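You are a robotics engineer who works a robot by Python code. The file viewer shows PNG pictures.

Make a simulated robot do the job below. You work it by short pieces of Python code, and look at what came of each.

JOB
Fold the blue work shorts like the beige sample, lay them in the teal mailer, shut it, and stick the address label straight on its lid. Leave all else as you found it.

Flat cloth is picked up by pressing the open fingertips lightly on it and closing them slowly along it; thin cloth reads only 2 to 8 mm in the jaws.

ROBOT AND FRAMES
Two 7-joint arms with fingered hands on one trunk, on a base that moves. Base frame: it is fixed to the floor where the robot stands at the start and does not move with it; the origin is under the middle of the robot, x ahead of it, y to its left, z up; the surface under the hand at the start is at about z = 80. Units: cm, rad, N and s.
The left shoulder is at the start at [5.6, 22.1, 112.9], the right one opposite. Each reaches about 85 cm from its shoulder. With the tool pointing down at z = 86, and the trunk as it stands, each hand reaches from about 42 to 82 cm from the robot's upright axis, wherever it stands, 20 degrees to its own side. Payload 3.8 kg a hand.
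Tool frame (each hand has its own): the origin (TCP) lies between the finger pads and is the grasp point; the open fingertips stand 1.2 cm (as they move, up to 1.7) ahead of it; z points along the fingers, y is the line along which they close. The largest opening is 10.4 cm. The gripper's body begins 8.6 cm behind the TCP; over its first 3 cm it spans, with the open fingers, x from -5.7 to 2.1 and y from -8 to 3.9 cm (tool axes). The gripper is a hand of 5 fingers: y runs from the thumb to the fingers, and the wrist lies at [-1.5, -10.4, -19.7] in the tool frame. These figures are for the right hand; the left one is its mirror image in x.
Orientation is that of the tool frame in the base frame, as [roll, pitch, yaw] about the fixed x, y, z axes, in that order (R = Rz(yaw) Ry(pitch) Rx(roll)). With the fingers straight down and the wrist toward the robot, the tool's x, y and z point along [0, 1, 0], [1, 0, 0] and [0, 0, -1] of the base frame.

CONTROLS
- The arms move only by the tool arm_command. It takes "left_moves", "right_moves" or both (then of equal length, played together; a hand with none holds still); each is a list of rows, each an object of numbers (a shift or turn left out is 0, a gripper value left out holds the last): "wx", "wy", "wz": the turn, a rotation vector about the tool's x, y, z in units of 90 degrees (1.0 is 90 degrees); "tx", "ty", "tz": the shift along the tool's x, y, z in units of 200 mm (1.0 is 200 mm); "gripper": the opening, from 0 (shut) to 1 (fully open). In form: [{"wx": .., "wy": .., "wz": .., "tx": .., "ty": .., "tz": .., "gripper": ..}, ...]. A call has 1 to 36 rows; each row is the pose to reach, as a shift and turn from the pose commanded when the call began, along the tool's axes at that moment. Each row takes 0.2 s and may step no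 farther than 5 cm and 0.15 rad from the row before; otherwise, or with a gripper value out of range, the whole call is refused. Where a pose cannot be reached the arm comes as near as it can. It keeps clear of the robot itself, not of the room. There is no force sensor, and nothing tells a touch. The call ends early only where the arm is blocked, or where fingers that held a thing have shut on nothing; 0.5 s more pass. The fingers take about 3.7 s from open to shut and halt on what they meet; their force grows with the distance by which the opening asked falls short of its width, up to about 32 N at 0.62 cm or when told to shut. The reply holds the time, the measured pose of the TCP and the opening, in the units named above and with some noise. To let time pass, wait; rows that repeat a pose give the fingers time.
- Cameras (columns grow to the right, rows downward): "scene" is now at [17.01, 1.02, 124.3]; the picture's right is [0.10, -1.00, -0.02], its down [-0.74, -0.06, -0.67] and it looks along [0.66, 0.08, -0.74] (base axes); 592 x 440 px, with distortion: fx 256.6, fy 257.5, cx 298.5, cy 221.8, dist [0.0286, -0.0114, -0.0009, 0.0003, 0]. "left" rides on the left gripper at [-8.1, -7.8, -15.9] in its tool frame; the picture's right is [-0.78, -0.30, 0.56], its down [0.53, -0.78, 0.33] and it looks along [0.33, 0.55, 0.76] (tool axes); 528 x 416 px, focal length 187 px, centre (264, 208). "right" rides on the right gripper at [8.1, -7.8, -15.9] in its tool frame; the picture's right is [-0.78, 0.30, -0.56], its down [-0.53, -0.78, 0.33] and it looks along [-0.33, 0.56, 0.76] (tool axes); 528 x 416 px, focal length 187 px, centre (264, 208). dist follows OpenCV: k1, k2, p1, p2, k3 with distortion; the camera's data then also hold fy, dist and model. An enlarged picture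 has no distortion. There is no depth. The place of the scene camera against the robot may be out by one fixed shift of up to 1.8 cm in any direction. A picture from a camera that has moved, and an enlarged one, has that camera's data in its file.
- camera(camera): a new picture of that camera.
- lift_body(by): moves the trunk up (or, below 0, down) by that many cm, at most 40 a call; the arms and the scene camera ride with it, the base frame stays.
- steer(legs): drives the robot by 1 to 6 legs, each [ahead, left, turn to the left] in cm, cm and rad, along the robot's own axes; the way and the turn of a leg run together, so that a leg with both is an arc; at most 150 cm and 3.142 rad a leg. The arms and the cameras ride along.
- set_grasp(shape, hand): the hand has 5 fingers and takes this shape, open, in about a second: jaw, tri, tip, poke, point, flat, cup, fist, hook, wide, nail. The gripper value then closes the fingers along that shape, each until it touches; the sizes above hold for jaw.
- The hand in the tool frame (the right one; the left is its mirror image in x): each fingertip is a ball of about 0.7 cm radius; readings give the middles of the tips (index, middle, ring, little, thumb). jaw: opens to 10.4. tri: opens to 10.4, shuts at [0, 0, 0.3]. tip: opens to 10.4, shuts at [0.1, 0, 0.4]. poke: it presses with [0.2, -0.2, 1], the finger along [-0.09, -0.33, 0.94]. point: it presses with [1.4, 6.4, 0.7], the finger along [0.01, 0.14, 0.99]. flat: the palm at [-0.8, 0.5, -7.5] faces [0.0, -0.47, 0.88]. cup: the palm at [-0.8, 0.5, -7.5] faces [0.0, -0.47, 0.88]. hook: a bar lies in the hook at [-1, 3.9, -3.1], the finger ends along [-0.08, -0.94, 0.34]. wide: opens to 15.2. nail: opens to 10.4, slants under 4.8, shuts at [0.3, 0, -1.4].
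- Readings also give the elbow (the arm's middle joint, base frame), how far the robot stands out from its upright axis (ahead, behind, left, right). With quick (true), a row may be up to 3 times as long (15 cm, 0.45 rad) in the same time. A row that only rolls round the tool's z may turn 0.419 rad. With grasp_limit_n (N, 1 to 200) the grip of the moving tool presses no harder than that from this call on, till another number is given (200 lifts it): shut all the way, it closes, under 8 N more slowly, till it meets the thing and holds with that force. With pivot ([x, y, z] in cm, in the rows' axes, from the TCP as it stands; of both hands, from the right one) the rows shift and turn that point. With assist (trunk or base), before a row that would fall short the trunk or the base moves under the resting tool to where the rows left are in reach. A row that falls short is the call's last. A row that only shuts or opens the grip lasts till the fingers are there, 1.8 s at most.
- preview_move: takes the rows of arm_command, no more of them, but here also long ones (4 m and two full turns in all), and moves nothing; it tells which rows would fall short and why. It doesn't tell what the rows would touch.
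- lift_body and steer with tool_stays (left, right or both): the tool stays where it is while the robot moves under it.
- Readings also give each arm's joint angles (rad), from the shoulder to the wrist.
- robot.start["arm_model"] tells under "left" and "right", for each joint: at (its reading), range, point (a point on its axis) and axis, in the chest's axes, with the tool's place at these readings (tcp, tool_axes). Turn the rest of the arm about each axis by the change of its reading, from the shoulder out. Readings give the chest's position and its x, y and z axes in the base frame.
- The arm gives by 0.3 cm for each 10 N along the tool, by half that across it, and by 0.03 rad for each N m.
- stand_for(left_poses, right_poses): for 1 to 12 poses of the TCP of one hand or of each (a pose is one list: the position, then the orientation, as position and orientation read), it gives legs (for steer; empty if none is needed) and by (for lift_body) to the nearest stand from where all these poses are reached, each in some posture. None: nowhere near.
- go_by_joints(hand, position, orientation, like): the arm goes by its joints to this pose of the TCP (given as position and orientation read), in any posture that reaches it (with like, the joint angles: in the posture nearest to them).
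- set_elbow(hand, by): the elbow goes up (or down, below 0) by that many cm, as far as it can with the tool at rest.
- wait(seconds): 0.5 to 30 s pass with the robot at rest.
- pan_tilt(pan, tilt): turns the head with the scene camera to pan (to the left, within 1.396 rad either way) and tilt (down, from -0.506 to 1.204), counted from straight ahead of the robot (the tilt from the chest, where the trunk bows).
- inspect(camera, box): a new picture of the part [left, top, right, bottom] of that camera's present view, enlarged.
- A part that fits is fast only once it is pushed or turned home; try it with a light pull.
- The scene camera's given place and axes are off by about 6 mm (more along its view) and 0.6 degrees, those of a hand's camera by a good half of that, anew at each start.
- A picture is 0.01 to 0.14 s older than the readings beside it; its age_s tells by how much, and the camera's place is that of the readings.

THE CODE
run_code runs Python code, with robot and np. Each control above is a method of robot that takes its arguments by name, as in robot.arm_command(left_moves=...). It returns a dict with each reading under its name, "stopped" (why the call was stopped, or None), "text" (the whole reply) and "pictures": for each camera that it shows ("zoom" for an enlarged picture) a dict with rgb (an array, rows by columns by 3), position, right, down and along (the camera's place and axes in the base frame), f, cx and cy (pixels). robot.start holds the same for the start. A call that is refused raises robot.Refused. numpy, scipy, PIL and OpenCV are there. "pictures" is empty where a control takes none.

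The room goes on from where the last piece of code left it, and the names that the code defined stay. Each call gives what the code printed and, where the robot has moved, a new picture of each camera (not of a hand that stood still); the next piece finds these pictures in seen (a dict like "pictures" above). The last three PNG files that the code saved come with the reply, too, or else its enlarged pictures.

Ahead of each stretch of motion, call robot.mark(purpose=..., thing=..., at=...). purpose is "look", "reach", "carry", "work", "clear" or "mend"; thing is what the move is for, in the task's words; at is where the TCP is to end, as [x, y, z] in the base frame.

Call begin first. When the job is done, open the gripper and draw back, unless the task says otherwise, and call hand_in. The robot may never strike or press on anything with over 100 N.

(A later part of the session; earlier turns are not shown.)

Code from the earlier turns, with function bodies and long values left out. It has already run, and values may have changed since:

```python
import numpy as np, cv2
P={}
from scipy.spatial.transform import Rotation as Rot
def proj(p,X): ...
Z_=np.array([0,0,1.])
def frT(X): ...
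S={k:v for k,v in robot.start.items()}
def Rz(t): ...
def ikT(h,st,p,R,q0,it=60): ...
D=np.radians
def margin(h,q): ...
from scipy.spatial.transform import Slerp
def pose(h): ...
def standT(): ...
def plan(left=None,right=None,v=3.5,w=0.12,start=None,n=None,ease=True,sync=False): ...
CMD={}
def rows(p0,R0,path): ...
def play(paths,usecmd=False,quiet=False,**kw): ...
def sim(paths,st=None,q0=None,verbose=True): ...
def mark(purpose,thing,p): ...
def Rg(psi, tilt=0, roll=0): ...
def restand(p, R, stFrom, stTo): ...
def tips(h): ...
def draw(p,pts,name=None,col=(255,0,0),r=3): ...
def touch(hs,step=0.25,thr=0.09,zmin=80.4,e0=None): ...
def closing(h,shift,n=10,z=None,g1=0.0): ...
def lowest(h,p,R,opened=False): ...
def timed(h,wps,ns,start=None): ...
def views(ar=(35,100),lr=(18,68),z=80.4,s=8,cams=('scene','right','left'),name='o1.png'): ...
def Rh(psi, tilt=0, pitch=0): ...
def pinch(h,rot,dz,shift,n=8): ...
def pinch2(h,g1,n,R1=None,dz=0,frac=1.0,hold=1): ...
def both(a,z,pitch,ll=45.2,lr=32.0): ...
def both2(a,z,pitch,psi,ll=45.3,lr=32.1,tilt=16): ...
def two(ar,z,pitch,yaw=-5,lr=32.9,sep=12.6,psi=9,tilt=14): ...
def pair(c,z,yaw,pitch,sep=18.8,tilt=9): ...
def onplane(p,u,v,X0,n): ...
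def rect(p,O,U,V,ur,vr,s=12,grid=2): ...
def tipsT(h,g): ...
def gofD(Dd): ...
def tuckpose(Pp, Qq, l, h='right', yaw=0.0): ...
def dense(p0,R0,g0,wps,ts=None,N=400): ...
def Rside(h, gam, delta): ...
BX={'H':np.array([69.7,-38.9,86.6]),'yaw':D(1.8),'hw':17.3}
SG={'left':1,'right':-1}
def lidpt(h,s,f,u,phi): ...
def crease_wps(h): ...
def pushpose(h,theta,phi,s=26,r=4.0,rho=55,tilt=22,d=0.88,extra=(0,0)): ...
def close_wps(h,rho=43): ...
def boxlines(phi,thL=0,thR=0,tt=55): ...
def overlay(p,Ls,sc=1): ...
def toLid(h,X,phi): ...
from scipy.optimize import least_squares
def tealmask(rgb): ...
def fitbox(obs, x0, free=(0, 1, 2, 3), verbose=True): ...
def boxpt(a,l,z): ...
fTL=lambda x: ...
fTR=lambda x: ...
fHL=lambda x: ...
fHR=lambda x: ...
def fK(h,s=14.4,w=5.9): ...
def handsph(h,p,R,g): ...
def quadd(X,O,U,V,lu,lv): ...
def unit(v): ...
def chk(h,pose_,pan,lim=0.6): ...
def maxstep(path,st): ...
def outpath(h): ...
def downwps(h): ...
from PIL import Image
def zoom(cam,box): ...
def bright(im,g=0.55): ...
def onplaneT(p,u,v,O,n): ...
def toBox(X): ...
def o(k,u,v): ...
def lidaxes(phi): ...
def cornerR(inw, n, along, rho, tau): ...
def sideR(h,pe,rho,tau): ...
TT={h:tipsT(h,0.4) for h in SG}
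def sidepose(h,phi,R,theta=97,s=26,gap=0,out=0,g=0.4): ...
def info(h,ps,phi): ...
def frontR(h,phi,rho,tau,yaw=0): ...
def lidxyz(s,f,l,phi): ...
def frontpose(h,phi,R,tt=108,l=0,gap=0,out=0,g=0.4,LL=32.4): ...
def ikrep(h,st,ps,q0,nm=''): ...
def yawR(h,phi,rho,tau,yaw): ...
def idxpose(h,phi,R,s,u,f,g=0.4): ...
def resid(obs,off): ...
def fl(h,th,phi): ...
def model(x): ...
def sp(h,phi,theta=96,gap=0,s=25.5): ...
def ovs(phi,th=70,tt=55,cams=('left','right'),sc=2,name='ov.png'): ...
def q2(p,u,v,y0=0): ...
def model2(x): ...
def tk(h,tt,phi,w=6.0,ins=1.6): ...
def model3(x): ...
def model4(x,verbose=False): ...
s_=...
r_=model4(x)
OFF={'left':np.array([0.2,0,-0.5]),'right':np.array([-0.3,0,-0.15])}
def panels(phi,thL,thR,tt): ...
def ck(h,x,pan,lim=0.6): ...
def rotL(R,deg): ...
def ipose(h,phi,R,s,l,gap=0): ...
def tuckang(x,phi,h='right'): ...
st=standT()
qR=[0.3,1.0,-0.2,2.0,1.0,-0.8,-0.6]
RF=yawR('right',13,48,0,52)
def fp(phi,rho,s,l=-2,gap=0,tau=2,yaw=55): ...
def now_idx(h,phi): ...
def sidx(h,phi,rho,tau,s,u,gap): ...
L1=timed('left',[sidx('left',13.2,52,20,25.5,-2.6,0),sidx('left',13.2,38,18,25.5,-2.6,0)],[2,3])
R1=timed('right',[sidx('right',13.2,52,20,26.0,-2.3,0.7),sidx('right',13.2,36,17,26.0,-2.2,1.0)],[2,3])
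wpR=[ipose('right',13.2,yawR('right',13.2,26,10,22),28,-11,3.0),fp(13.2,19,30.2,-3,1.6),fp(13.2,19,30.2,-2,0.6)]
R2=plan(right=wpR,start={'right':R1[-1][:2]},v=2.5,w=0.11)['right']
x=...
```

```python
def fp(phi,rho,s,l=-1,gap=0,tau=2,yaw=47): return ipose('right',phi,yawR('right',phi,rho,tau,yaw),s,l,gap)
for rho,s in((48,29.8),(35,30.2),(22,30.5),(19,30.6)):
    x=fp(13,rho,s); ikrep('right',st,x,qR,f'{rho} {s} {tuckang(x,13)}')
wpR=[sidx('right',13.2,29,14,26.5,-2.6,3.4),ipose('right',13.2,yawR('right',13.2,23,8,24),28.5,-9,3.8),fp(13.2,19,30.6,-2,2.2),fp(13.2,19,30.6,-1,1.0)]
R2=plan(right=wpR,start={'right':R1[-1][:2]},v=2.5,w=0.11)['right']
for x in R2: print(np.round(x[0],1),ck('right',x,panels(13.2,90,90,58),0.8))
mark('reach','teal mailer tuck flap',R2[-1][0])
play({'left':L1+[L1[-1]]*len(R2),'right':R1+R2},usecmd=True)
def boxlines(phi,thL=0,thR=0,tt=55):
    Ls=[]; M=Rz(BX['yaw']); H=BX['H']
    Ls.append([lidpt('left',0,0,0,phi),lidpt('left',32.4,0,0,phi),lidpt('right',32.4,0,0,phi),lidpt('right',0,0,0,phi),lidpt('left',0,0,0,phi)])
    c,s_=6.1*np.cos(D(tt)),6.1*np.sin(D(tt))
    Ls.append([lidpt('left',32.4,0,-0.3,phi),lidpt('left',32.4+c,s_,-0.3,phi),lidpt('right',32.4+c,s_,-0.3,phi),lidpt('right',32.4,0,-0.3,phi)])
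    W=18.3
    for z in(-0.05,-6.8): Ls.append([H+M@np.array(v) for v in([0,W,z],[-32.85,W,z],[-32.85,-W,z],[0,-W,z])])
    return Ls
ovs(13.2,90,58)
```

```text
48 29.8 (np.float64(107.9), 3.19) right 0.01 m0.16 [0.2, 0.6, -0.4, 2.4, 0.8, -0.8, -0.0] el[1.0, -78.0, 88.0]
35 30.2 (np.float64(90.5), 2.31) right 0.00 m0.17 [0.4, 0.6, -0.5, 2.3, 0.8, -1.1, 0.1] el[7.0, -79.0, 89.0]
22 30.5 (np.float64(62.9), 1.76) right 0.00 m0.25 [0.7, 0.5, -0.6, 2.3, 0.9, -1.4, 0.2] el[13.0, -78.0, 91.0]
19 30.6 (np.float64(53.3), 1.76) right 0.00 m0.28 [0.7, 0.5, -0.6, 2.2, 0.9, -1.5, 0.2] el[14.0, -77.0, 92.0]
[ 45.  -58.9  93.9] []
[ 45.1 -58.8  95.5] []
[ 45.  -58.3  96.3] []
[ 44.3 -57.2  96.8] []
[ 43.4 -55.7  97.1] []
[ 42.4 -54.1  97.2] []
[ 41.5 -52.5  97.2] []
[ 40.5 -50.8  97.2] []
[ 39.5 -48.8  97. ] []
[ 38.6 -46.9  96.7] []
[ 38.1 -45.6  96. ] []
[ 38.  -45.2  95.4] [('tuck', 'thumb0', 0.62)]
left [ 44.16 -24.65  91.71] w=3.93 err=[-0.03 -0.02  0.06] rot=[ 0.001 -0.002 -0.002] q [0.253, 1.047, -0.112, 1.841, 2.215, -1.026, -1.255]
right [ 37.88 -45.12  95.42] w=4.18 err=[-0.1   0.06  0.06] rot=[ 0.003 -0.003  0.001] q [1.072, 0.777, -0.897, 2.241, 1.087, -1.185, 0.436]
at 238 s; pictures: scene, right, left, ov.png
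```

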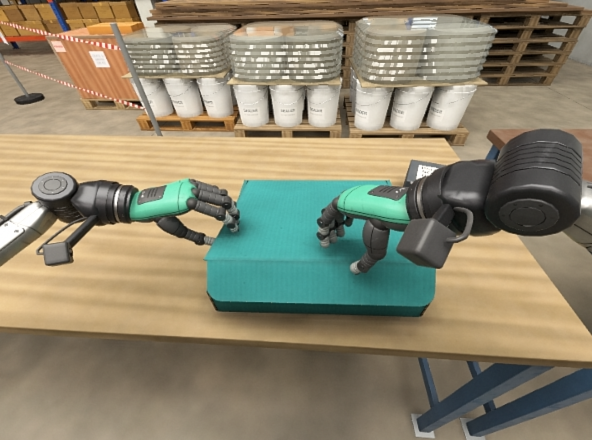

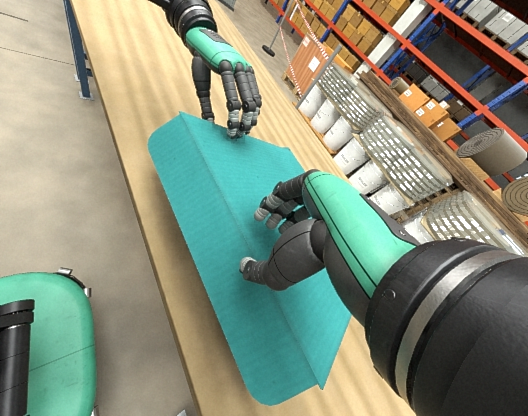

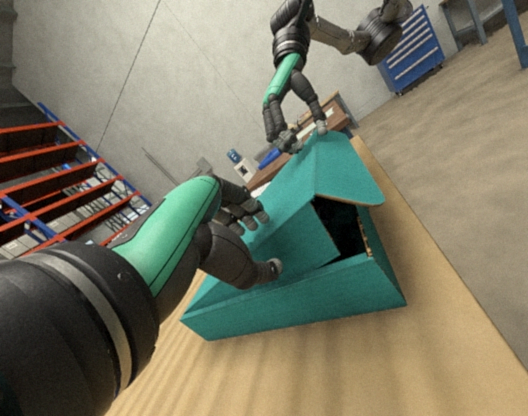

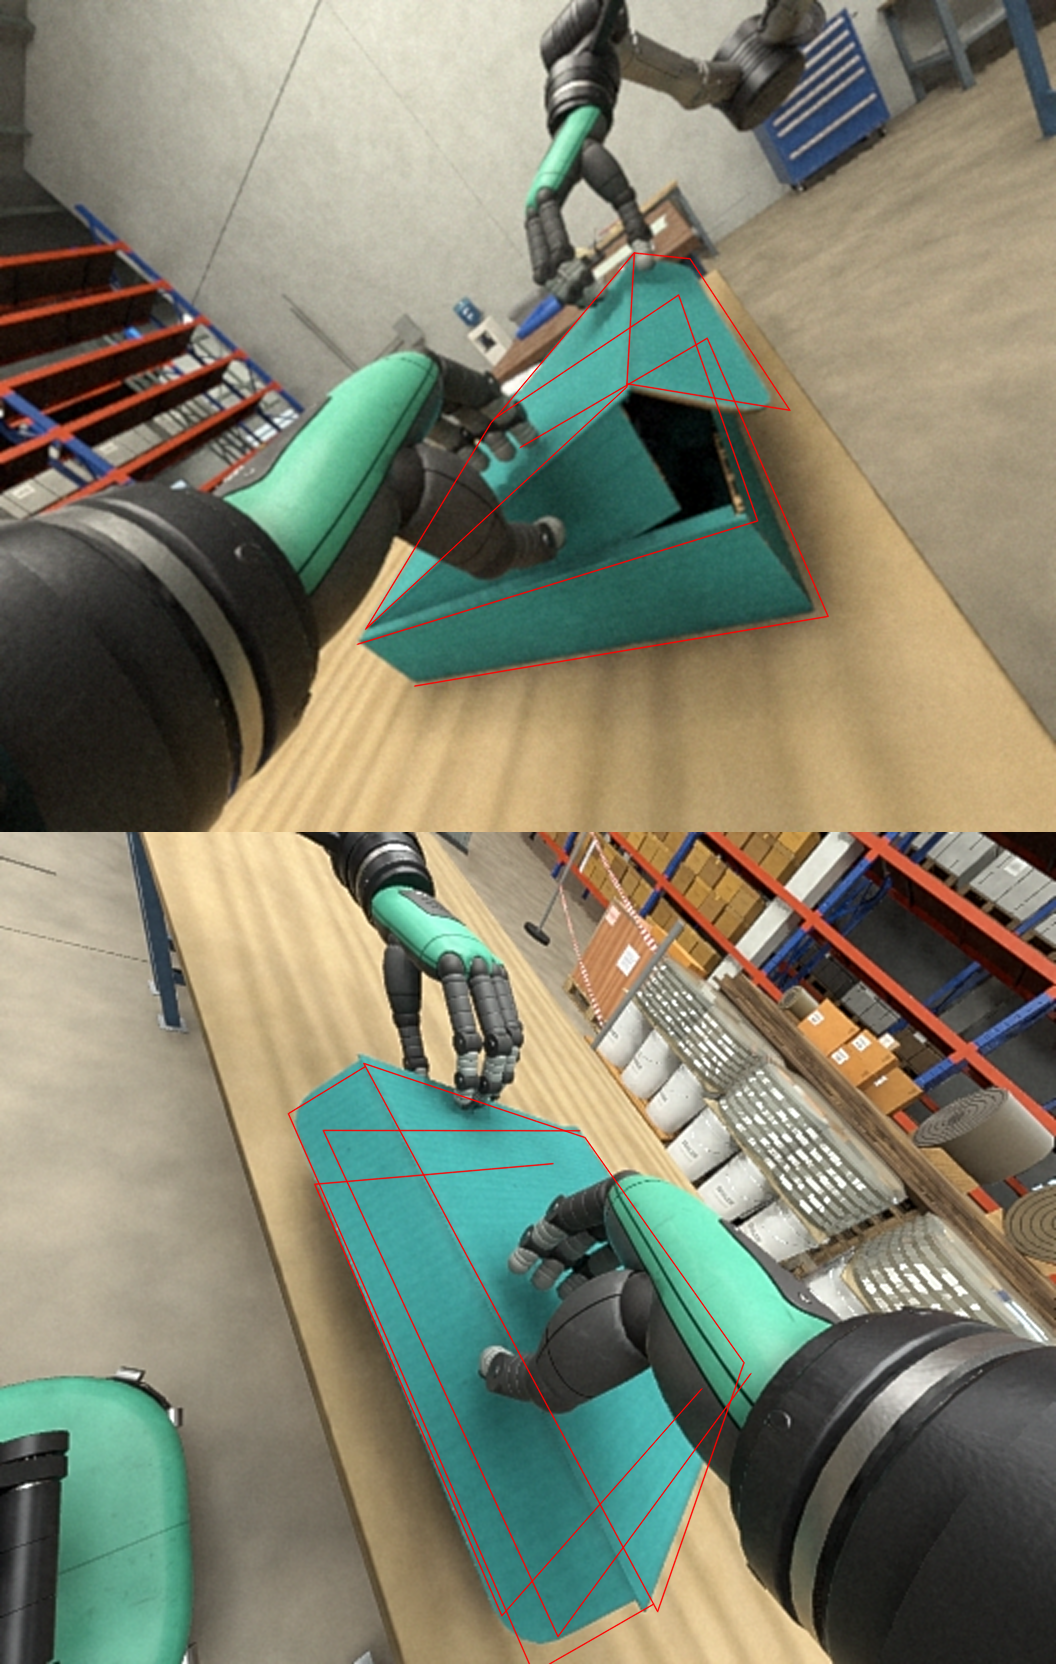

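```python
R3=timed('right',[fp(13,21,30.55,gap=0),fp(13,35,30.2),fp(13,48,29.8)],[2,4,4])
print(robot.preview_move(right_moves=rows(*CMD['right'],R3))['text'][:100])
mark('work','teal mailer tuck flap',R3[-1][0])
play({'right':R3},usecmd=True)
print(S['right_fingertips'])
ovs(13,90,108)
P['tk1']=zoom('left',[280,120,440,320]); Image.fromarray(bright(P['tk1']['rgb'],.6)).resize((1056,832)).save('z1.png')
```

```text
every row is in reach
right fingertips at the last pose, as now bent (base frame): [[52.9, -25.0, 94
right [ 38.43 -44.78  92.91] w=4.12 err=[-0.19 -0.04  0.16] rot=[-0.001 -0.003  0.001] q [0.572, 0.955, -0.799, 2.372, 0.518, -0.506, 0.586]
[[0.62, 2.85, 0.37], [-1.08, 2.8, 0.37], [-2.71, 2.79, -0.06], [-4.27, 3.05, -1.2], [-0.04, -2.83, 0.32]]
at 241 s; pictures: scene, right, ov.png, z1.png
```

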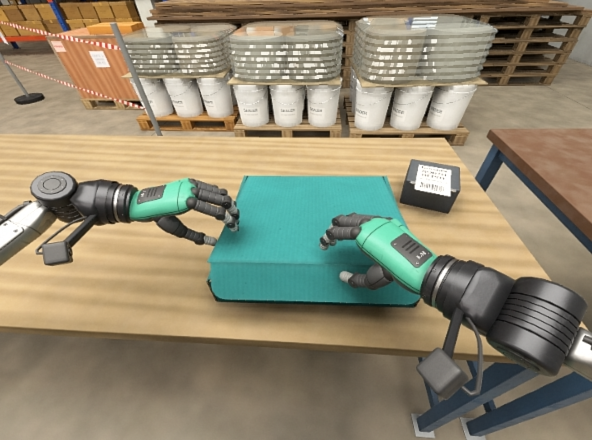

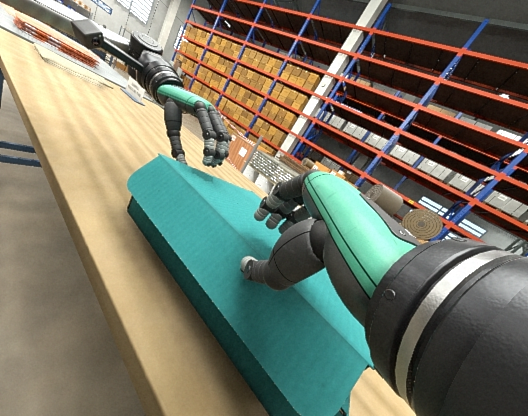

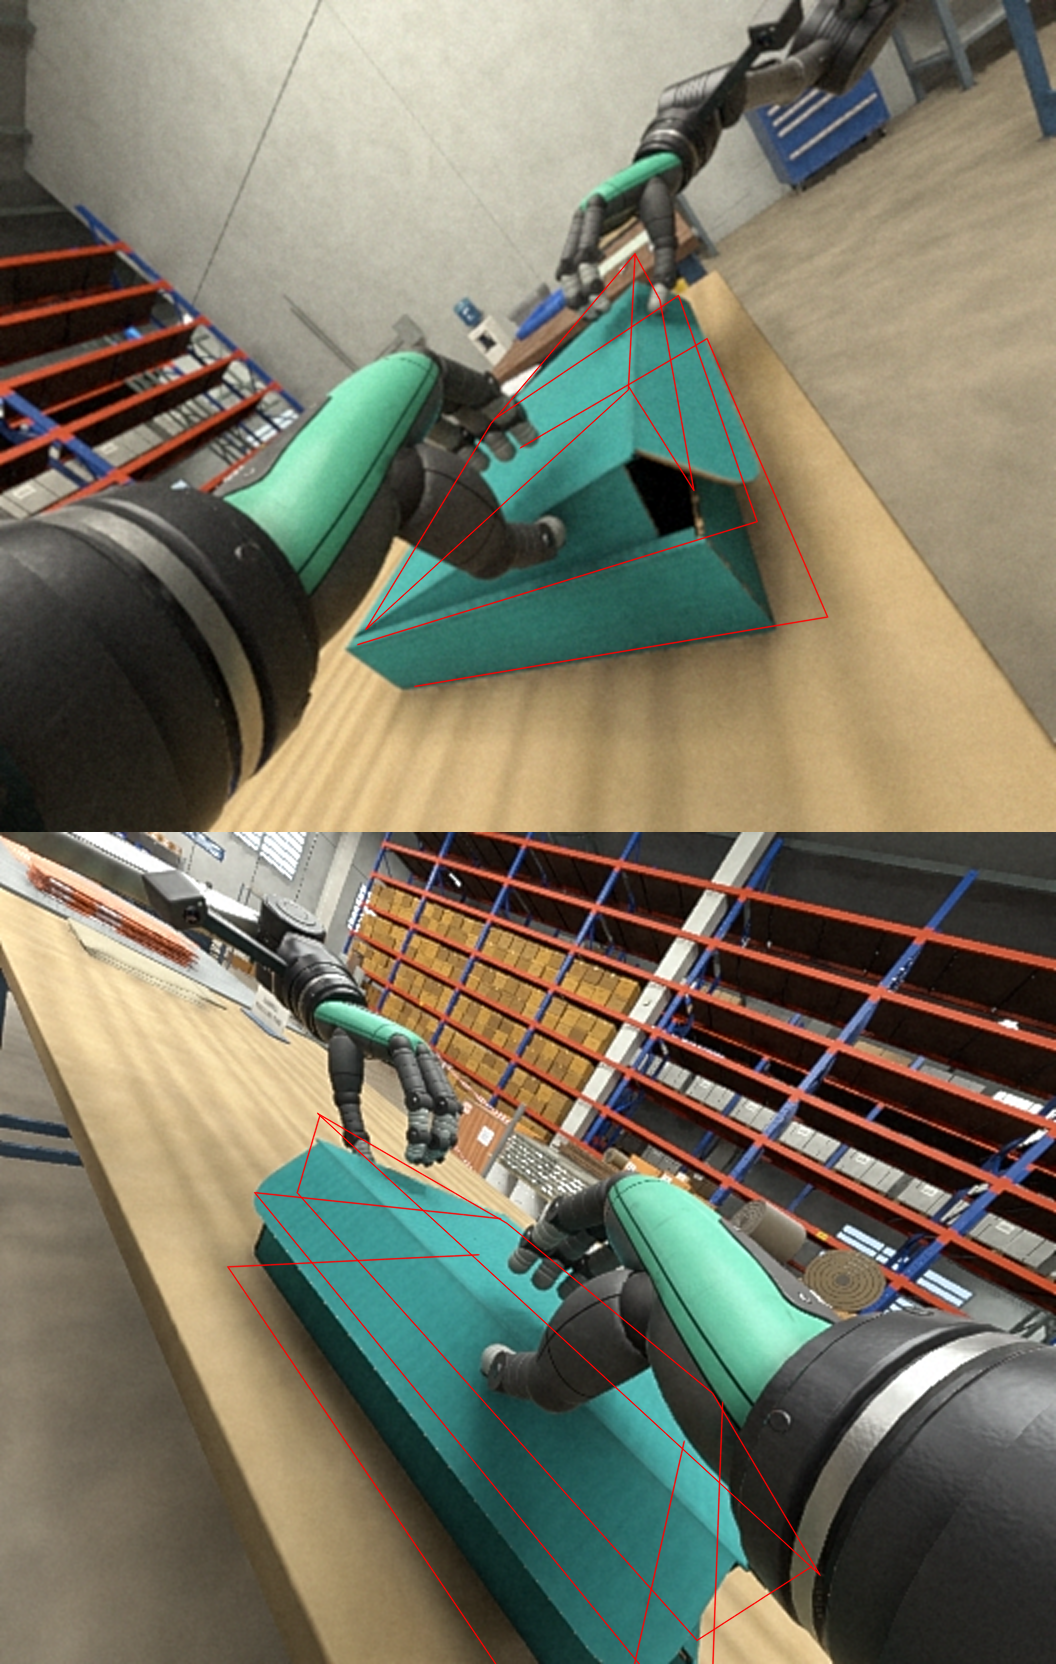

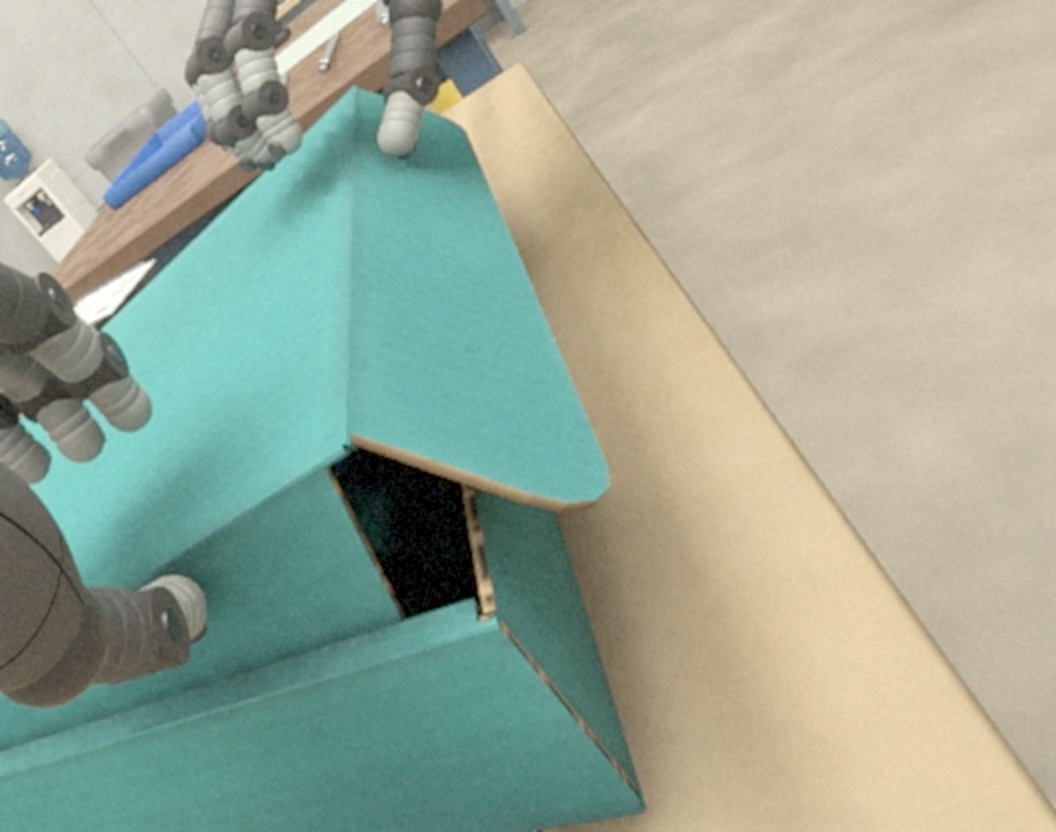

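```python
pl,pr=P['eleft'],P['eright']; zt=P['tk1']
ps_=robot.camera(camera='scene')['pictures']['scene']
def model5(x):
    a,l,yaw,phi,tt=x[:5]; BX['H']=np.array([a,l,86.9]); BX['yaw']=D(yaw)
    K=lambda h: lidpt(h,32.4+6.1*np.cos(D(tt)),6.1*np.sin(D(tt)),-1.6,phi); C=lambda h: lidpt(h,32.4,0,0,phi)
    L=[(q2(zt,347,445),C('left')),(q2(zt,356,88),C('right')),(q2(zt,496,620),boxpt(-32.85,18.3,0)),(q2(zt,643,805),boxpt(-32.85,18.3,-6.8)),(q2(zt,607,485),K('left')),(q2(zt,466,131),K('right')),(q2(pl,347,649),boxpt(0,18.3,0)),(q2(pl,403,688),boxpt(0,18.3,-6.8))]
    R=[(q2(pr,317,1140,832),C('left')),(q2(pr,738,1565,832),C('right')),(q2(pr,254,1254,832),boxpt(-32.85,18.3,-6.8)),(q2(pr,508,1220,832),lidpt('left',0,0,0,phi)),(q2(pr,256,1207,832),K('left'))]
    return np.r_[resid(L,x[5:8]),resid(R,x[8:11]),(x[5:8]-[0.48,-0.4,-0.6])*0.8,(x[8:11]-[-0.67,0.4,0.06])*0.8]
s_=least_squares(model5,[71,-40.5,2.5,9,66,0.5,0,-0.6,-0.6,0,0],loss='soft_l1',f_scale=0.2); x=s_.x; r_=model5(x)
print(np.round(x,2),np.round(np.linalg.norm(r_[:39].reshape(-1,3),axis=1),2))
print(info('right',(pose('right')[0]-OFF['right'],pose('right')[1]),x[3]),tuckang(pose('right'),x[3]))
qL=S['left_joint angles']
for psi,tilt,roll,l in((-90,30,0,4),(-90,35,0,4),(-80,30,0,4),(-80,35,0,2),(-70,30,0,2)):
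    R=Rz(BX['yaw'])@Rg(psi,tilt,roll); p=boxpt(3.0,l,-2.0)+OFF['left']; ikrep('left',st,(p,R),qL,f'{psi} {tilt} {roll} {ck("left",(p,R,0.4),panels(13,90,90,58),0.8)}')
```

```text
[ 71.2  -40.04   2.25   8.13  62.94   0.31  -0.51  -0.71  -0.5    0.51
   0.08] [0.1  0.05 0.08 0.11 0.25 0.29 0.13 0.03 0.21 0.21 0.25 0.32 0.22]
{'index': [31.8, -15.5, -3.2], 'thumb': [34.6, -12.4, 0.7]} (np.float64(39.6), 2.13)
-90 30 0 [('lid', 'thumb2', -0.04), ('back', 'thumb2', -0.06)] left 2.34 m0.34 [1.4, 0.1, -1.0, 0.4, 1.6, -0.9, -1.7] el[31.0, -20.0, 106.0]
-90 35 0 [('lid', 'thumb2', -0.34), ('back', 'thumb2', -0.33)] left 0.41 m0.16 [1.5, 0.1, -0.8, 0.2, 1.5, -0.9, -1.9] el[31.0, -23.0, 107.0]
-80 30 0 [('lid', 'thumb2', -0.21), ('back', 'thumb1', -0.12)] left 0.35 m0.16 [1.5, 0.0, -0.8, 0.2, 1.4, -0.8, -1.6] el[31.0, -23.0, 108.0]
-80 35 0 [('lid', 'thumb2', -0.5), ('back', 'thumb1', -0.34)] left 0.00 m0.43 [1.4, 0.1, -0.9, 0.5, 1.3, -0.7, -1.4] el[31.0, -21.0, 105.0]
-70 30 0 [('lid', 'thumb1', -0.64), ('back', 'thumb1', -0.73)] left 0.01 m0.34 [1.4, 0.1, -0.9, 0.4, 1.2, -0.7, -1.2] el[31.0, -23.0, 106.0]
at 241 s; pictures: none, as the robot has not moved
```

```python
zz=zoom('left',[285,125,365,188]); P['tk2']=zz
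z2=zoom('right',[205,230,295,301])
pR,RR=pose('right'); im=bright(zz['rgb'],.7).copy()
for t in S['right_fingertips']:
    X=frT(pR+RR@np.array(t)); uv=proj(zz,X[None])[0]; rr=0.7*zz['f']/((X-zz['position'])@np.array(zz['along']))
    cv2.circle(im,(int(round(uv[0])),int(round(uv[1]))),int(rr),(255,0,0),1)
Image.fromarray(np.hstack([im,bright(z2['rgb'],.7)])).resize((1584,624)).save('z1.png')
th=pR+RR@TT['right']['thumb']; Lv=lidaxes(0)[2]
X=onplaneT(*q2(zt,398,135),th,Lv); print('thumb seen',X,'told',th, 'in lid',toLid('right',X-x[5:8],x[3]))
X=onplaneT(*q2(zt,280,135),pR+RR@TT['right']['index'],Lv); print('index seen',X,'told',pR+RR@TT['right']['index'],toLid('right',X-x[5:8],x[3]))
```

```text
thumb seen [ 37.69821076 -45.98287526  90.39875096] told [ 36.7785278  -46.01897607  90.94871468] in lid [ 34.25 -12.9    0.64]
index seen [ 40.79725326 -42.75802965  93.9367392 ] told [ 39.91813103 -42.79253832  94.39754564] [ 31.56 -16.    -3.31]
at 241 s; pictures: z1.png
```

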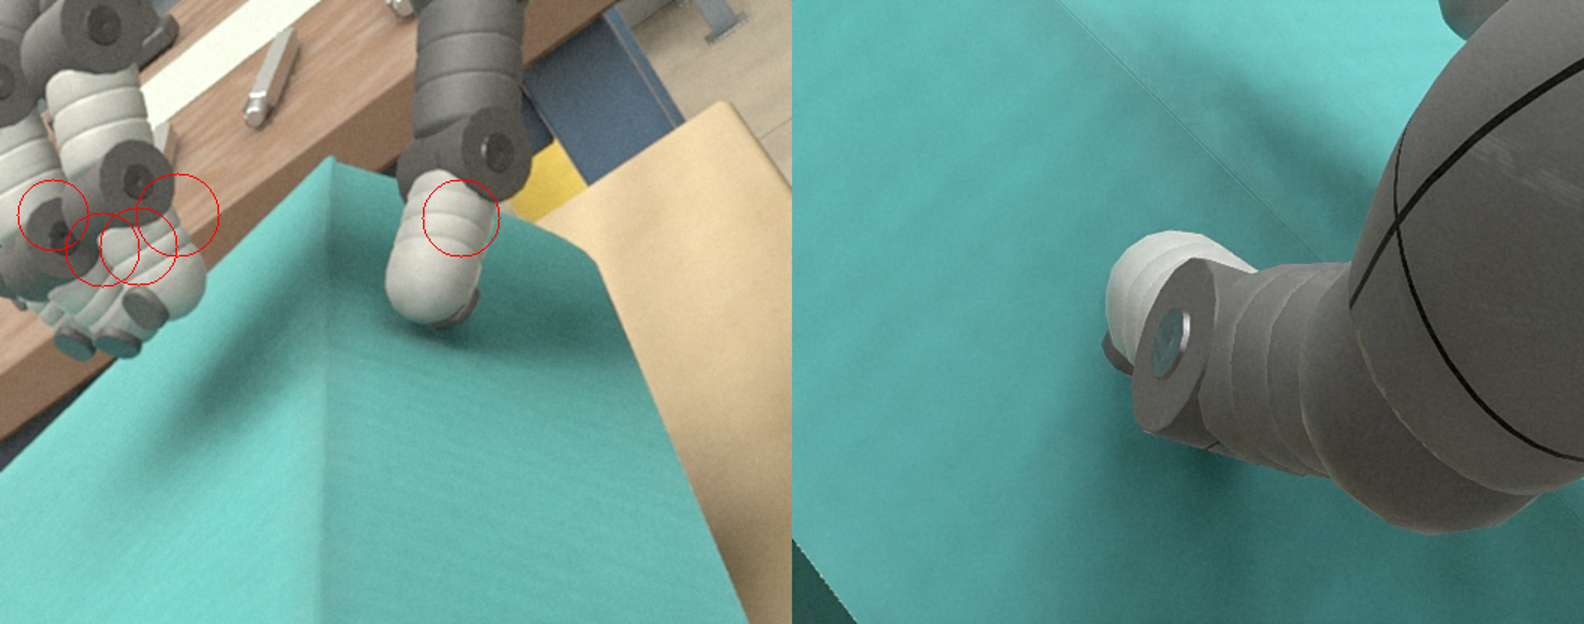

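```python
model5(x); print(BX); PHI=8.1
OFF={'left':np.array([0.1,-0.2,-0.7]),'right':np.array([-0.55,0.2,-0.15])}
def mind(h,x_,pan,key):
    nm,X,r=handsph(h,x_[0]-OFF[h],x_[1],x_[2]); d=quadd(X,*pan[key])-r; i=d.argmin(); return d[i],nm[i]
pan=panels(14,90,90,60)
for psi,tilt,pitch,g in((0,0,0,0),(0,0,-10,0),(-30,10,-5,0),(-45,15,0,0),(-60,20,0,0),(-45,20,0,0),(-70,28,0,0)):
    R=Rz(BX['yaw'])@Rh(psi,tilt,pitch)
    for a in np.arange(6,0,-0.05):
        x_=(boxpt(a,2,-2.0)+OFF['left'],R,g); d,nm=mind('left',x_,pan,'back')
        if d<=0: break
    ikrep('left',st,x_,qL,f'{psi} {tilt} {pitch} a={a:.2f} {nm} lid {mind("left",x_,pan,"lid")}')
```

```text
{'H': array([ 71.2036593 , -40.03639498,  86.9       ]), 'yaw': np.float64(0.0392334010946775), 'hw': 17.0}
0 0 0 a=3.85 thumb1 lid (np.float64(0.057004065033193774), 'thumb1') left 3.75 m0.42 [1.6, 0.1, -1.6, 0.5, 1.1, -0.9, 0.7] el[31.0, -23.0, 108.0]
0 0 -10 a=3.05 thumb1 lid (np.float64(0.06393247854120765), 'thumb1') left 6.21 m0.04 [1.6, -0.1, -1.3, 0.1, 1.0, -1.0, 0.4] el[30.0, -29.0, 109.0]
-30 10 -5 a=3.45 thumb1 lid (np.float64(0.07942294901711056), 'thumb1') left 4.54 m0.03 [1.6, -0.1, -1.5, 0.1, 1.5, -0.8, -0.3] el[30.0, -28.0, 109.0]
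-45 15 0 a=3.60 thumb1 lid (np.float64(0.08450517639897459), 'thumb1') left 3.07 m0.04 [1.6, -0.1, -1.5, 0.1, 1.6, -0.7, -0.6] el[30.0, -28.0, 108.0]
-60 20 0 a=3.30 thumb1 lid (np.float64(0.06504962057613661), 'thumb1') left 2.42 m0.03 [1.6, -0.1, -1.3, 0.1, 1.6, -0.8, -1.1] el[30.0, -27.0, 108.0]
-45 20 0 a=3.75 thumb1 lid (np.float64(0.07577943140454035), 'thumb1') left 2.42 m0.03 [1.6, -0.1, -1.6, 0.1, 1.6, -0.7, -0.6] el[30.0, -28.0, 108.0]
-70 28 0 a=3.95 thumb2 lid (np.float64(0.003856751603576125), 'thumb2') left 2.42 m0.03 [1.5, -0.1, -1.2, 0.1, 1.7, -0.7, -1.4] el[30.0, -27.0, 108.0]
at 241 s; pictures: none, as the robot has not moved
```

```python
best=[]
for psi in(-110,-100,-90,-80):
  for tilt in(30,36,42):
    for roll in(0,10):
        R=Rz(BX['yaw'])@Rg(psi,tilt,roll)
        zt_=(R@TT['left']['index'])[2]
        for a in np.arange(7,0,-0.05):
            x_=(boxpt(a,0,-1.5)+OFF['left']-R@TT['left']['index'],R,0.4); d,nm=mind('left',x_,pan,'back')
            if d<=0: break
        q,ep,er,pts=ikT('left',st,x_[0],R,np.array(qL),200)
        print(psi,tilt,roll,f'a={a:.2f}',nm,np.round(mind('left',x_,pan,'lid')[0],2),f'{ep+30*er:.2f} m{margin("left",q):.2f}',np.round(q,1))
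```

```text
-110 30 0 a=2.20 index1 0.05 6.81 m0.33 [ 1.4  0.1 -0.9  0.4  1.6 -1.2 -2. ]
-110 30 10 a=2.25 index1 0.07 7.12 m0.33 [ 1.5  0.1 -1.   0.4  1.5 -1.2 -1.9]
-110 36 0 a=2.45 index1 0.03 5.30 m0.33 [ 1.4  0.1 -0.9  0.4  1.6 -1.1 -2.1]
-110 36 10 a=2.65 index1 0.04 5.65 m0.33 [ 1.5  0.1 -1.   0.4  1.5 -1.1 -2. ]
-110 42 0 a=2.95 index1 0.04 4.23 m0.33 [ 1.4  0.1 -0.8  0.4  1.7 -1.  -2.2]
-110 42 10 a=3.05 index1 0.06 4.34 m0.33 [ 1.5  0.1 -1.   0.4  1.6 -1.  -2.1]
-100 30 0 a=2.10 index1 0.07 4.07 m0.33 [ 1.5  0.1 -0.9  0.4  1.6 -1.  -1.9]
-100 30 10 a=2.15 index1 0.04 4.39 m0.37 [ 1.5  0.1 -1.1  0.4  1.6 -1.  -1.7]
-100 36 0 a=2.35 index1 0.03 2.44 m0.33 [ 1.4  0.1 -0.9  0.4  1.6 -1.  -2. ]
-100 36 10 a=2.60 index1 0.04 2.92 m0.37 [ 1.5  0.1 -1.1  0.4  1.6 -1.  -1.8]
-100 42 0 a=2.85 index1 -0.51 0.93 m0.25 [ 1.4  0.1 -0.8  0.3  1.6 -0.9 -2.1]
-100 42 10 a=3.00 index1 0.06 1.36 m0.29 [ 1.5  0.1 -1.   0.3  1.5 -0.9 -1.9]
-90 30 0 a=1.95 index1 0.06 1.26 m0.29 [ 1.5  0.1 -0.9  0.3  1.5 -0.9 -1.7]
-90 30 10 a=2.05 index1 0.04 1.92 m0.33 [ 1.5  0.1 -1.2  0.4  1.5 -0.9 -1.5]
-90 36 0 a=2.20 index1 0.04 0.02 m0.42 [ 1.4  0.1 -0.8  0.5  1.4 -0.9 -1.7]
-90 36 10 a=2.50 index1 0.06 0.09 m0.16 [ 1.5 -0.  -0.9  0.2  1.3 -0.9 -1.7]
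-90 42 0 a=2.70 index1 -1.06 0.01 m0.60 [ 1.3  0.2 -0.8  0.6  1.3 -0.8 -1.7]
-90 42 10 a=2.85 index1 0.05 0.01 m0.55 [ 1.4  0.2 -0.9  0.6  1.2 -0.8 -1.6]
-80 30 0 a=2.55 thumb1 0.05 0.01 m0.36 [ 1.4  0.1 -0.9  0.4  1.3 -0.8 -1.4]
-80 30 10 a=1.90 index1 0.05 0.01 m0.40 [ 1.5  0.1 -1.   0.4  1.2 -0.9 -1.3]
-80 36 0 a=2.80 thumb1 0.09 0.00 m0.60 [ 1.3  0.2 -0.9  0.7  1.2 -0.8 -1.3]
-80 36 10 a=2.30 index1 0.04 0.00 m0.57 [ 1.4  0.2 -1.   0.7  1.  -0.8 -1.2]
-80 42 0 a=3.25 thumb1 -1.31 0.01 m0.65 [ 1.3  0.2 -0.9  0.8  1.1 -0.7 -1.3]
-80 42 10 a=2.65 index1 -0.28 0.00 m0.62 [ 1.3  0.2 -1.   0.8  0.9 -0.8 -1.1]
at 241 s; pictures: none, as the robot has not moved
```

```python
RB=Rz(BX['yaw'])@Rg(-84,36,3)
def blk(a,z,l=-2): return (boxpt(a,l,z)+OFF['left']-RB@TT['left']['index'],RB,0.4)
for a in np.arange(7,0,-0.05):
    d,nm=mind('left',blk(a,-1.8),pan,'back')
    if d<=0: break
aB=a; print(aB,nm,mind('left',blk(a,-1.8),pan,'lid')); ikrep('left',st,blk(aB+1,-1.5),qL)
p,R=CMD['left']; Rm=Slerp([0,1],Rot.from_matrix([R,RB]))
wpL=[(p+[2.5,-0.3,3.0],Rm(0.2).as_matrix(),0.4),(np.array([58,-30,94.5]),Rm(0.65).as_matrix(),0.4),blk(aB,3.2),blk(aB+1.0,-0.8),blk(aB+0.6,-1.8)]
pL=plan(left=wpL,start=CMD,v=3.3,w=0.11)['left']
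e,n,Lv=lidaxes(PHI); p,R=CMD['right']
tgt=p+2.3*(np.cos(D(63))*e+np.sin(D(63))*n)+3.2*Lv
pR=[(p,R,0.4)]*(len(pL)-7)+timed('right',[(tgt,R,0.4)],[7])
print(len(pL),tuckang((tgt,R),PHI),info('right',(tgt-OFF['right'],R),PHI)); sim({'left':pL,'right':pR})
for x_ in pL: print(np.round(x_[0],1),ck('left',x_,panels(PHI,90,90,63),1.0))
print(robot.preview_move(left_moves=rows(*CMD['left'],pL),right_moves=rows(*CMD['right'],pR))['text'][:200])
```

```text
2.500000000000016 index1 (np.float64(0.08397814379897883), 'index1')
 left 0.19 m0.16 [1.5, -0.0, -0.9, 0.2, 1.3, -0.8, -1.6] el[31.0, -25.0, 108.0]
16 (np.float64(57.9), 3.88) {'index': [32.4, -18.5, -1.0], 'thumb': [35.2, -15.4, 2.8]}
worst {'left': 0.05, 'right': 0.01} margin {'left': 0.16, 'right': 0.16} clear 13.0 elbow z {'left': 99, 'right': 93} {'left': [1.44, 0.03, -0.85, 0.34, 1.26, -0.78, -1.54], 'right': [0.51, 0.83, -0.84, 2.35, 0.37, -0.56, 0.59]}
[ 44.6 -24.6  92.4] [('lid', 'thumb0', 0.95), ('flapleft', 'thumb0', 0.95)]
[ 45.6 -24.8  94. ] []
[ 47.3 -25.1  94.7] []
[ 49.8 -26.   94.6] []
[ 52.5 -27.2  94.6] []
[ 55.2 -28.6  94.6] []
[ 57.9 -30.   94.5] []
[ 60.6 -31.4  94.4] []
[ 63.1 -33.1  94.1] []
[ 65.6 -34.7  93.6] []
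[ 68.1 -36.4  93.1] []
[ 70.5 -37.9  92.3] []
[ 72.9 -39.2  91. ] []
[ 74.4 -39.3  88.4] []
[ 74.7 -39.3  86.2] []
[ 74.3 -39.3  85.2] [('lid', 'thumb1', 0.55), ('back', 'thumb1', 0.48)]
every row is in reach
left fingertips at the last pose, as now bent (base frame): [[84.6, -11.7, 84.5], [85.8, -11.1, 85.5], [86.9, -10.6, 86.8], [87.5, -10.7, 88.7], [82.2, -6.7, 85.2]]
right fingert
at 241 s; pictures: scene
```

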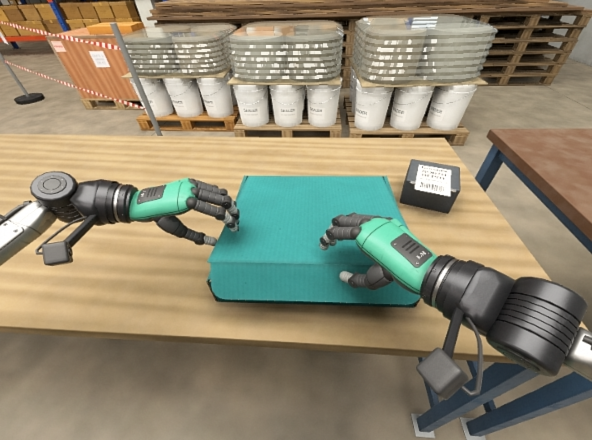

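```python
mark('reach','teal mailer tuck flap, lower on its face',tgt)
play({'right':timed('right',[(tgt,R,0.4)],[4])},usecmd=True)
zt2=zoom('left',[280,120,440,320]); P['tk3']=zt2; Image.fromarray(bright(zt2['rgb'],.6)).resize((1056,832)).save('z1.png')
```

```text
right [ 37.06 -41.62  90.94] w=4.16 err=[-0.11 -0.02  0.07] rot=[-0.    -0.003 -0.001] q [0.49, 0.827, -0.831, 2.37, 0.356, -0.567, 0.593]
at 242 s; pictures: scene, right, z1.png
```

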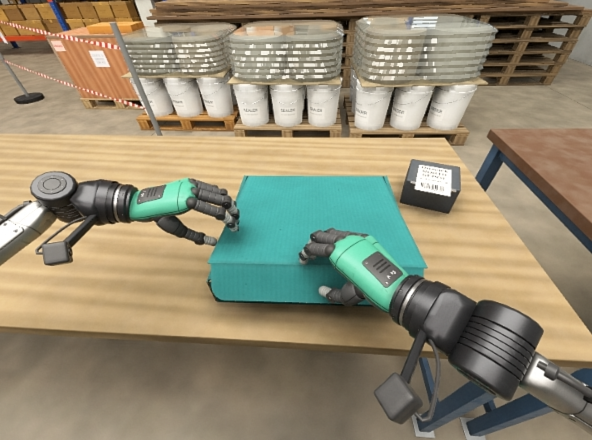

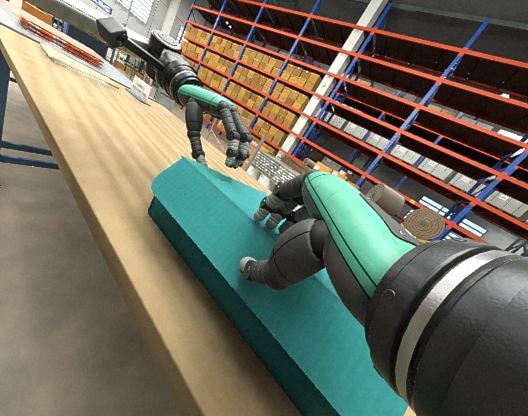

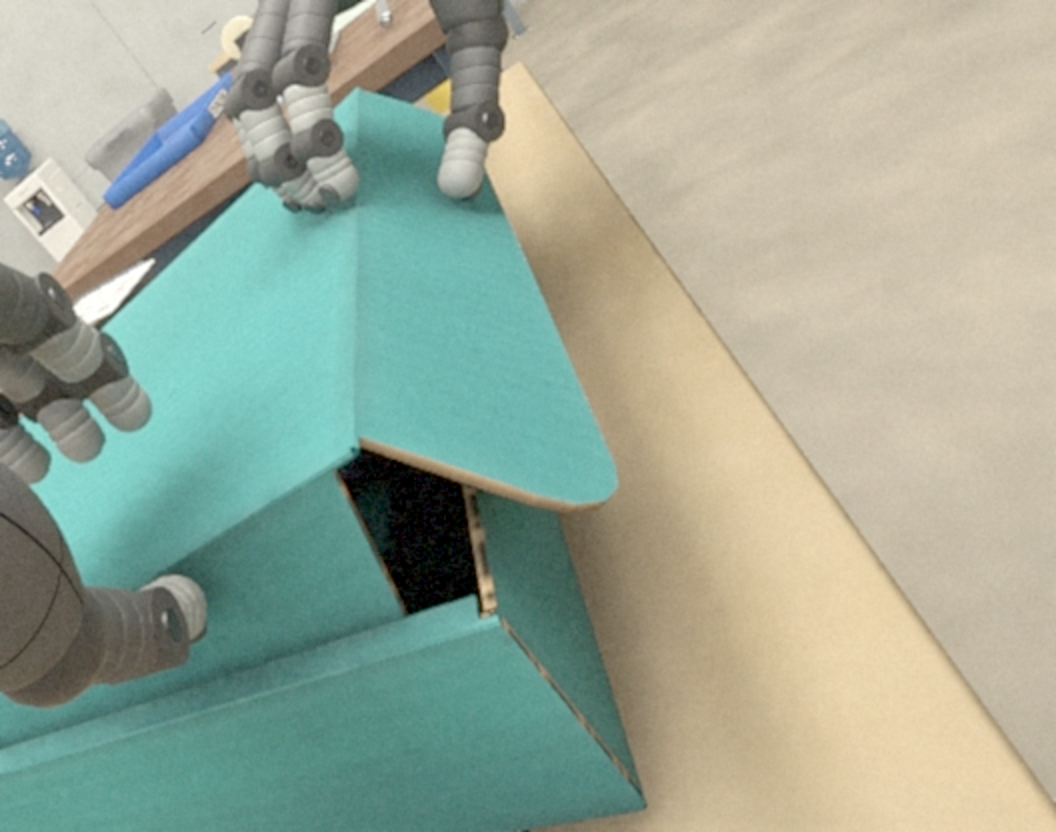

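```python
pR_,RR=pose('right')
for k,uv in(('thumb',(460,175)),('index',(337,178))):
    t_=pR_+RR@TT['right'][k]; X=onplaneT(*q2(zt2,*uv),t_,Lv); print(k,np.round(toLid('right',X-x[5:8],PHI),2),np.round(toLid('right',t_-OFF['right'],PHI),2))
mark('reach','teal mailer back wall, to hold the box',pL[-1][0])
play({'left':pL},usecmd=True)
zb=zoom('left',[200,170,340,300]); Image.fromarray(bright(zb['rgb'],.7)).resize((1056,832)).save('z1.png')
ovs(PHI,90,62)
```

```text
thumb [ 35.31 -16.12   2.7 ] [ 35.3  -15.37   2.77]
index [ 32.68 -19.21  -1.17] [ 32.55 -18.47  -1.1 ]
left [ 74.28 -39.38  85.41] w=3.93 err=[-0.05 -0.04  0.19] rot=[-0.001 -0.003 -0.003] q [1.393, 0.082, -0.829, 0.478, 1.185, -0.801, -1.468]
at 246 s; pictures: scene, left, z1.png, ov.png
```

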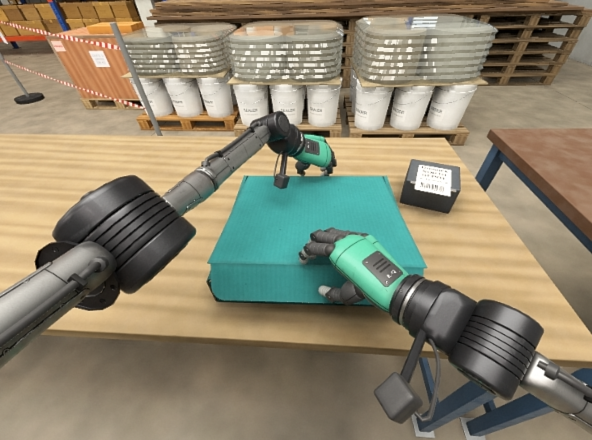

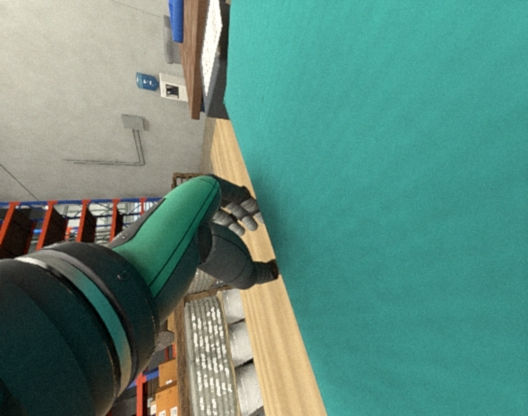

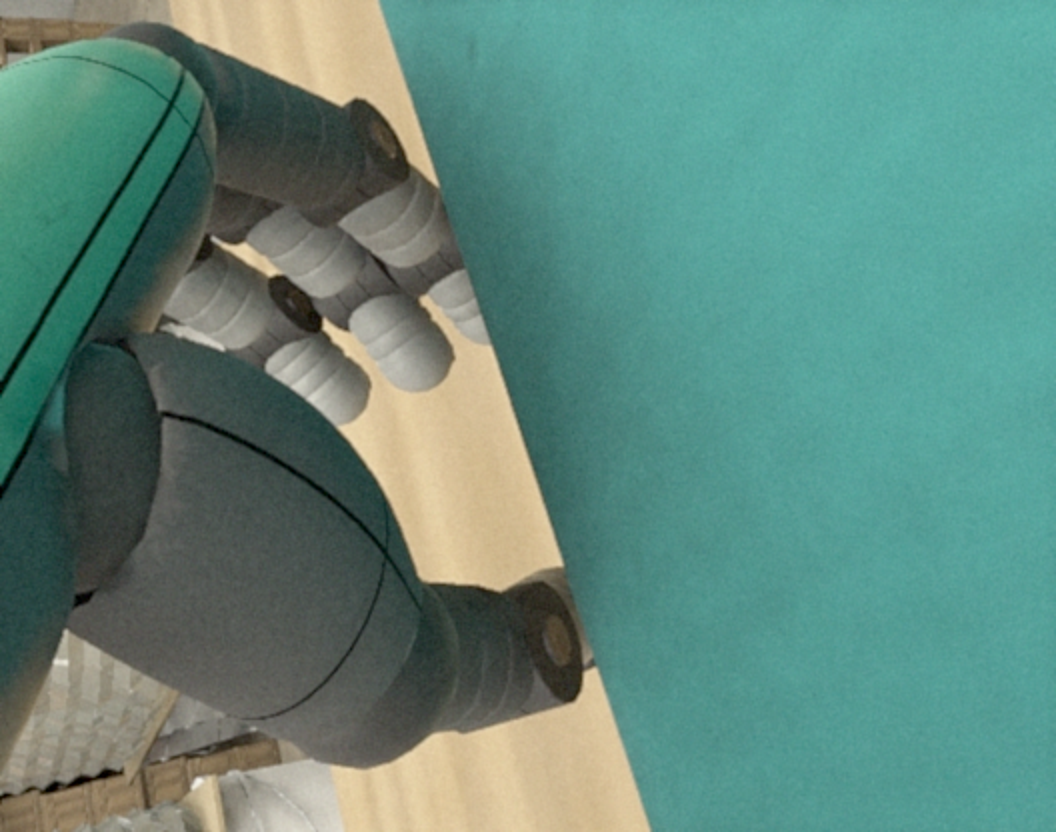

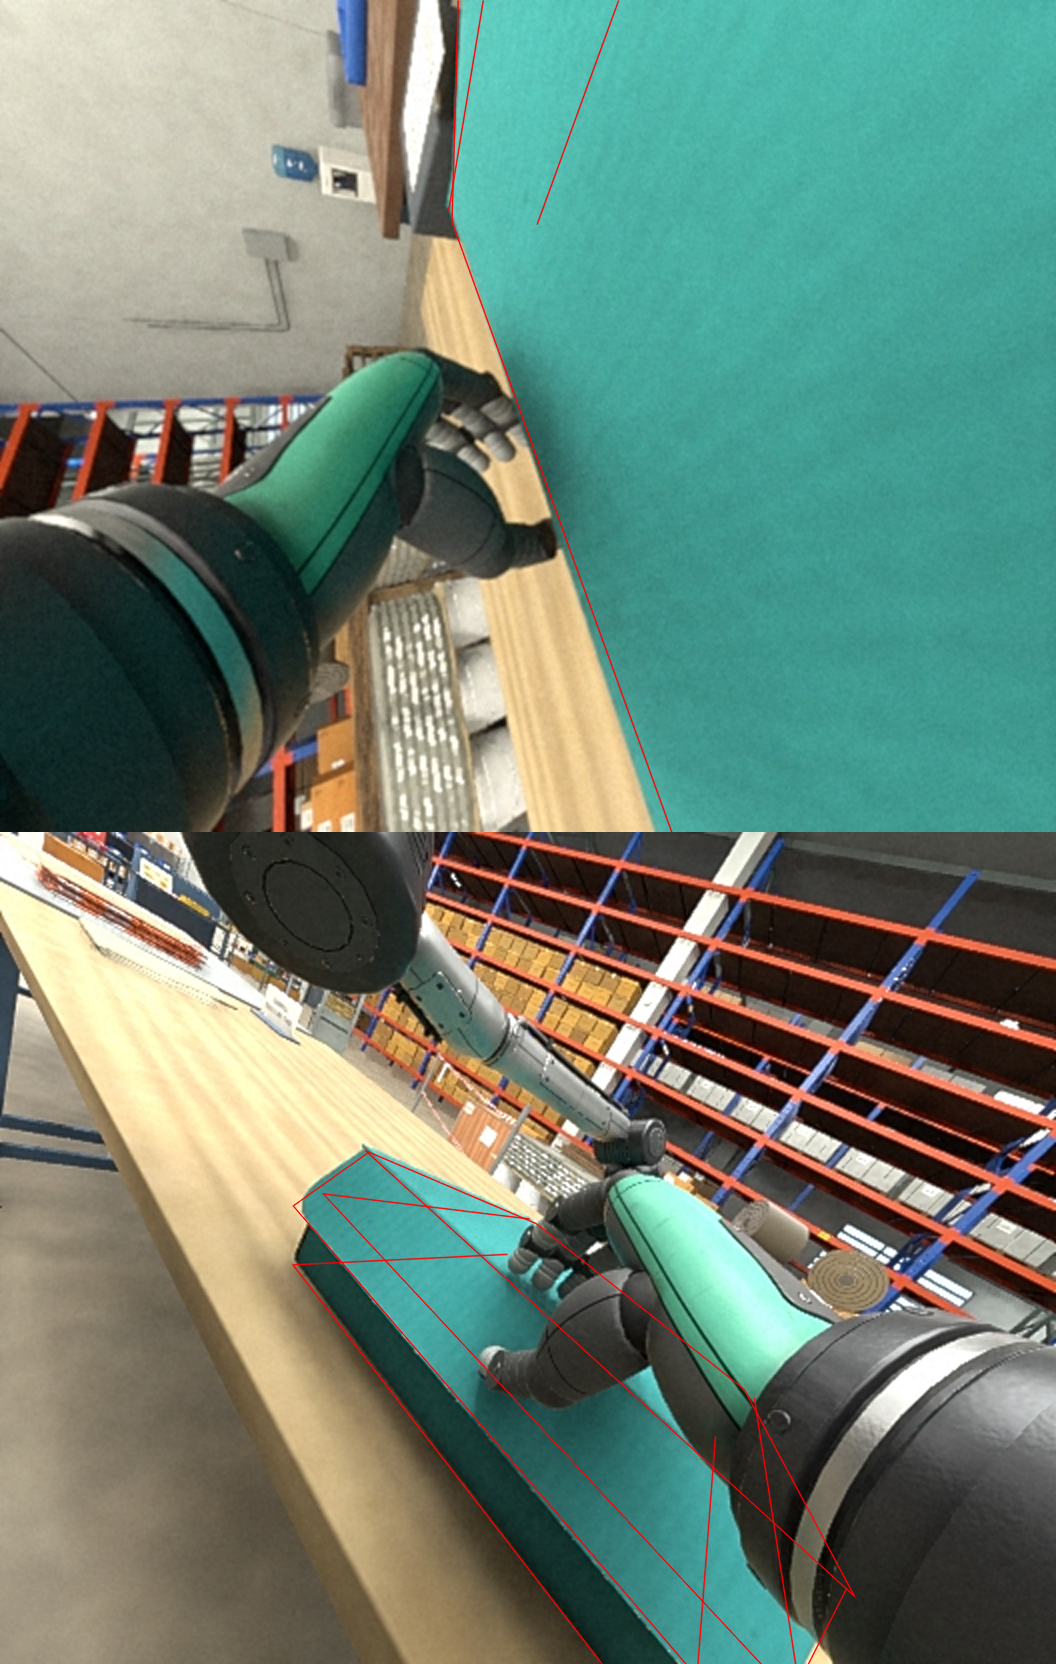

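```python
def tp(theta,phi,r,rho=51,d=0.95,l=-1.6,pe=13):
    R=yawR('right',pe,rho,2,47); t=D(theta)
    return (lidxyz(32.4+r*np.cos(t)+d*np.sin(t),r*np.sin(t)-d*np.cos(t),l,phi)+OFF['right']-R@TT['right']['thumb'],R,0.4)
wpT=[tp(68,8.3,3.8,48.5),tp(77,9.2,3.7,49.5),tp(86,12.4,3.6),tp(96,12.8,3.45),tp(106,12.6,3.3)]
pT=timed('right',wpT,[2,2,3,2,2])
pB=timed('left',[blk(aB-0.2,-1.8)],[3]); pB+= [pB[-1]]*(len(pT)-3)
for x_ in pT: print(np.round(x_[0],2))
print(ck('left',pB[-1],panels(13.5,90,90,60),1.5))
print(robot.preview_move(left_moves=rows(*CMD['left'],pB),right_moves=rows(*CMD['right'],pT))['text'][:60])
mark('work','teal mailer tuck flap',pT[-1][0])
play({'left':pB[:9],'right':pT[:9]},usecmd=True)
print(S['right_fingertips'])
ovs(12.8,90,96,cams=('right',),sc=3)
```

```text
[ 37.38 -41.59  90.67]
[ 37.6  -41.59  90.6 ]
[ 37.86 -41.59  90.68]
[ 38.12 -41.6   90.87]
[ 38.33 -41.6   91.39]
[ 38.54 -41.61  92.15]
[ 38.77 -41.61  92.58]
[ 39.07 -41.6   92.65]
[ 39.4  -41.59  92.68]
[ 39.69 -41.58  92.64]
[ 39.97 -41.57  92.53]
[('lid', 'index1', -0.09), ('back', 'index1', -0.17)]
every row is in reach
left fingertips at the last pose, as n
left [ 73.42 -39.46  85.37] w=3.97 err=[-0.11 -0.09  0.15] rot=[-0.005 -0.002 -0.002] q [1.346, 0.14, -0.85, 0.618, 1.148, -0.817, -1.377]
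right [ 39.14 -41.58  92.82] w=4.16 err=[-0.25  0.01  0.14] rot=[0.002 0.002 0.003] q [0.538, 0.801, -0.813, 2.33, 0.387, -0.538, 0.592]
[[0.62, 2.85, 0.37], [-1.08, 2.8, 0.37], [-2.71, 2.79, -0.06], [-4.27, 3.05, -1.2], [0.1, -2.88, 0.27]]
at 248 s; pictures: scene, right, left, ov.png
```

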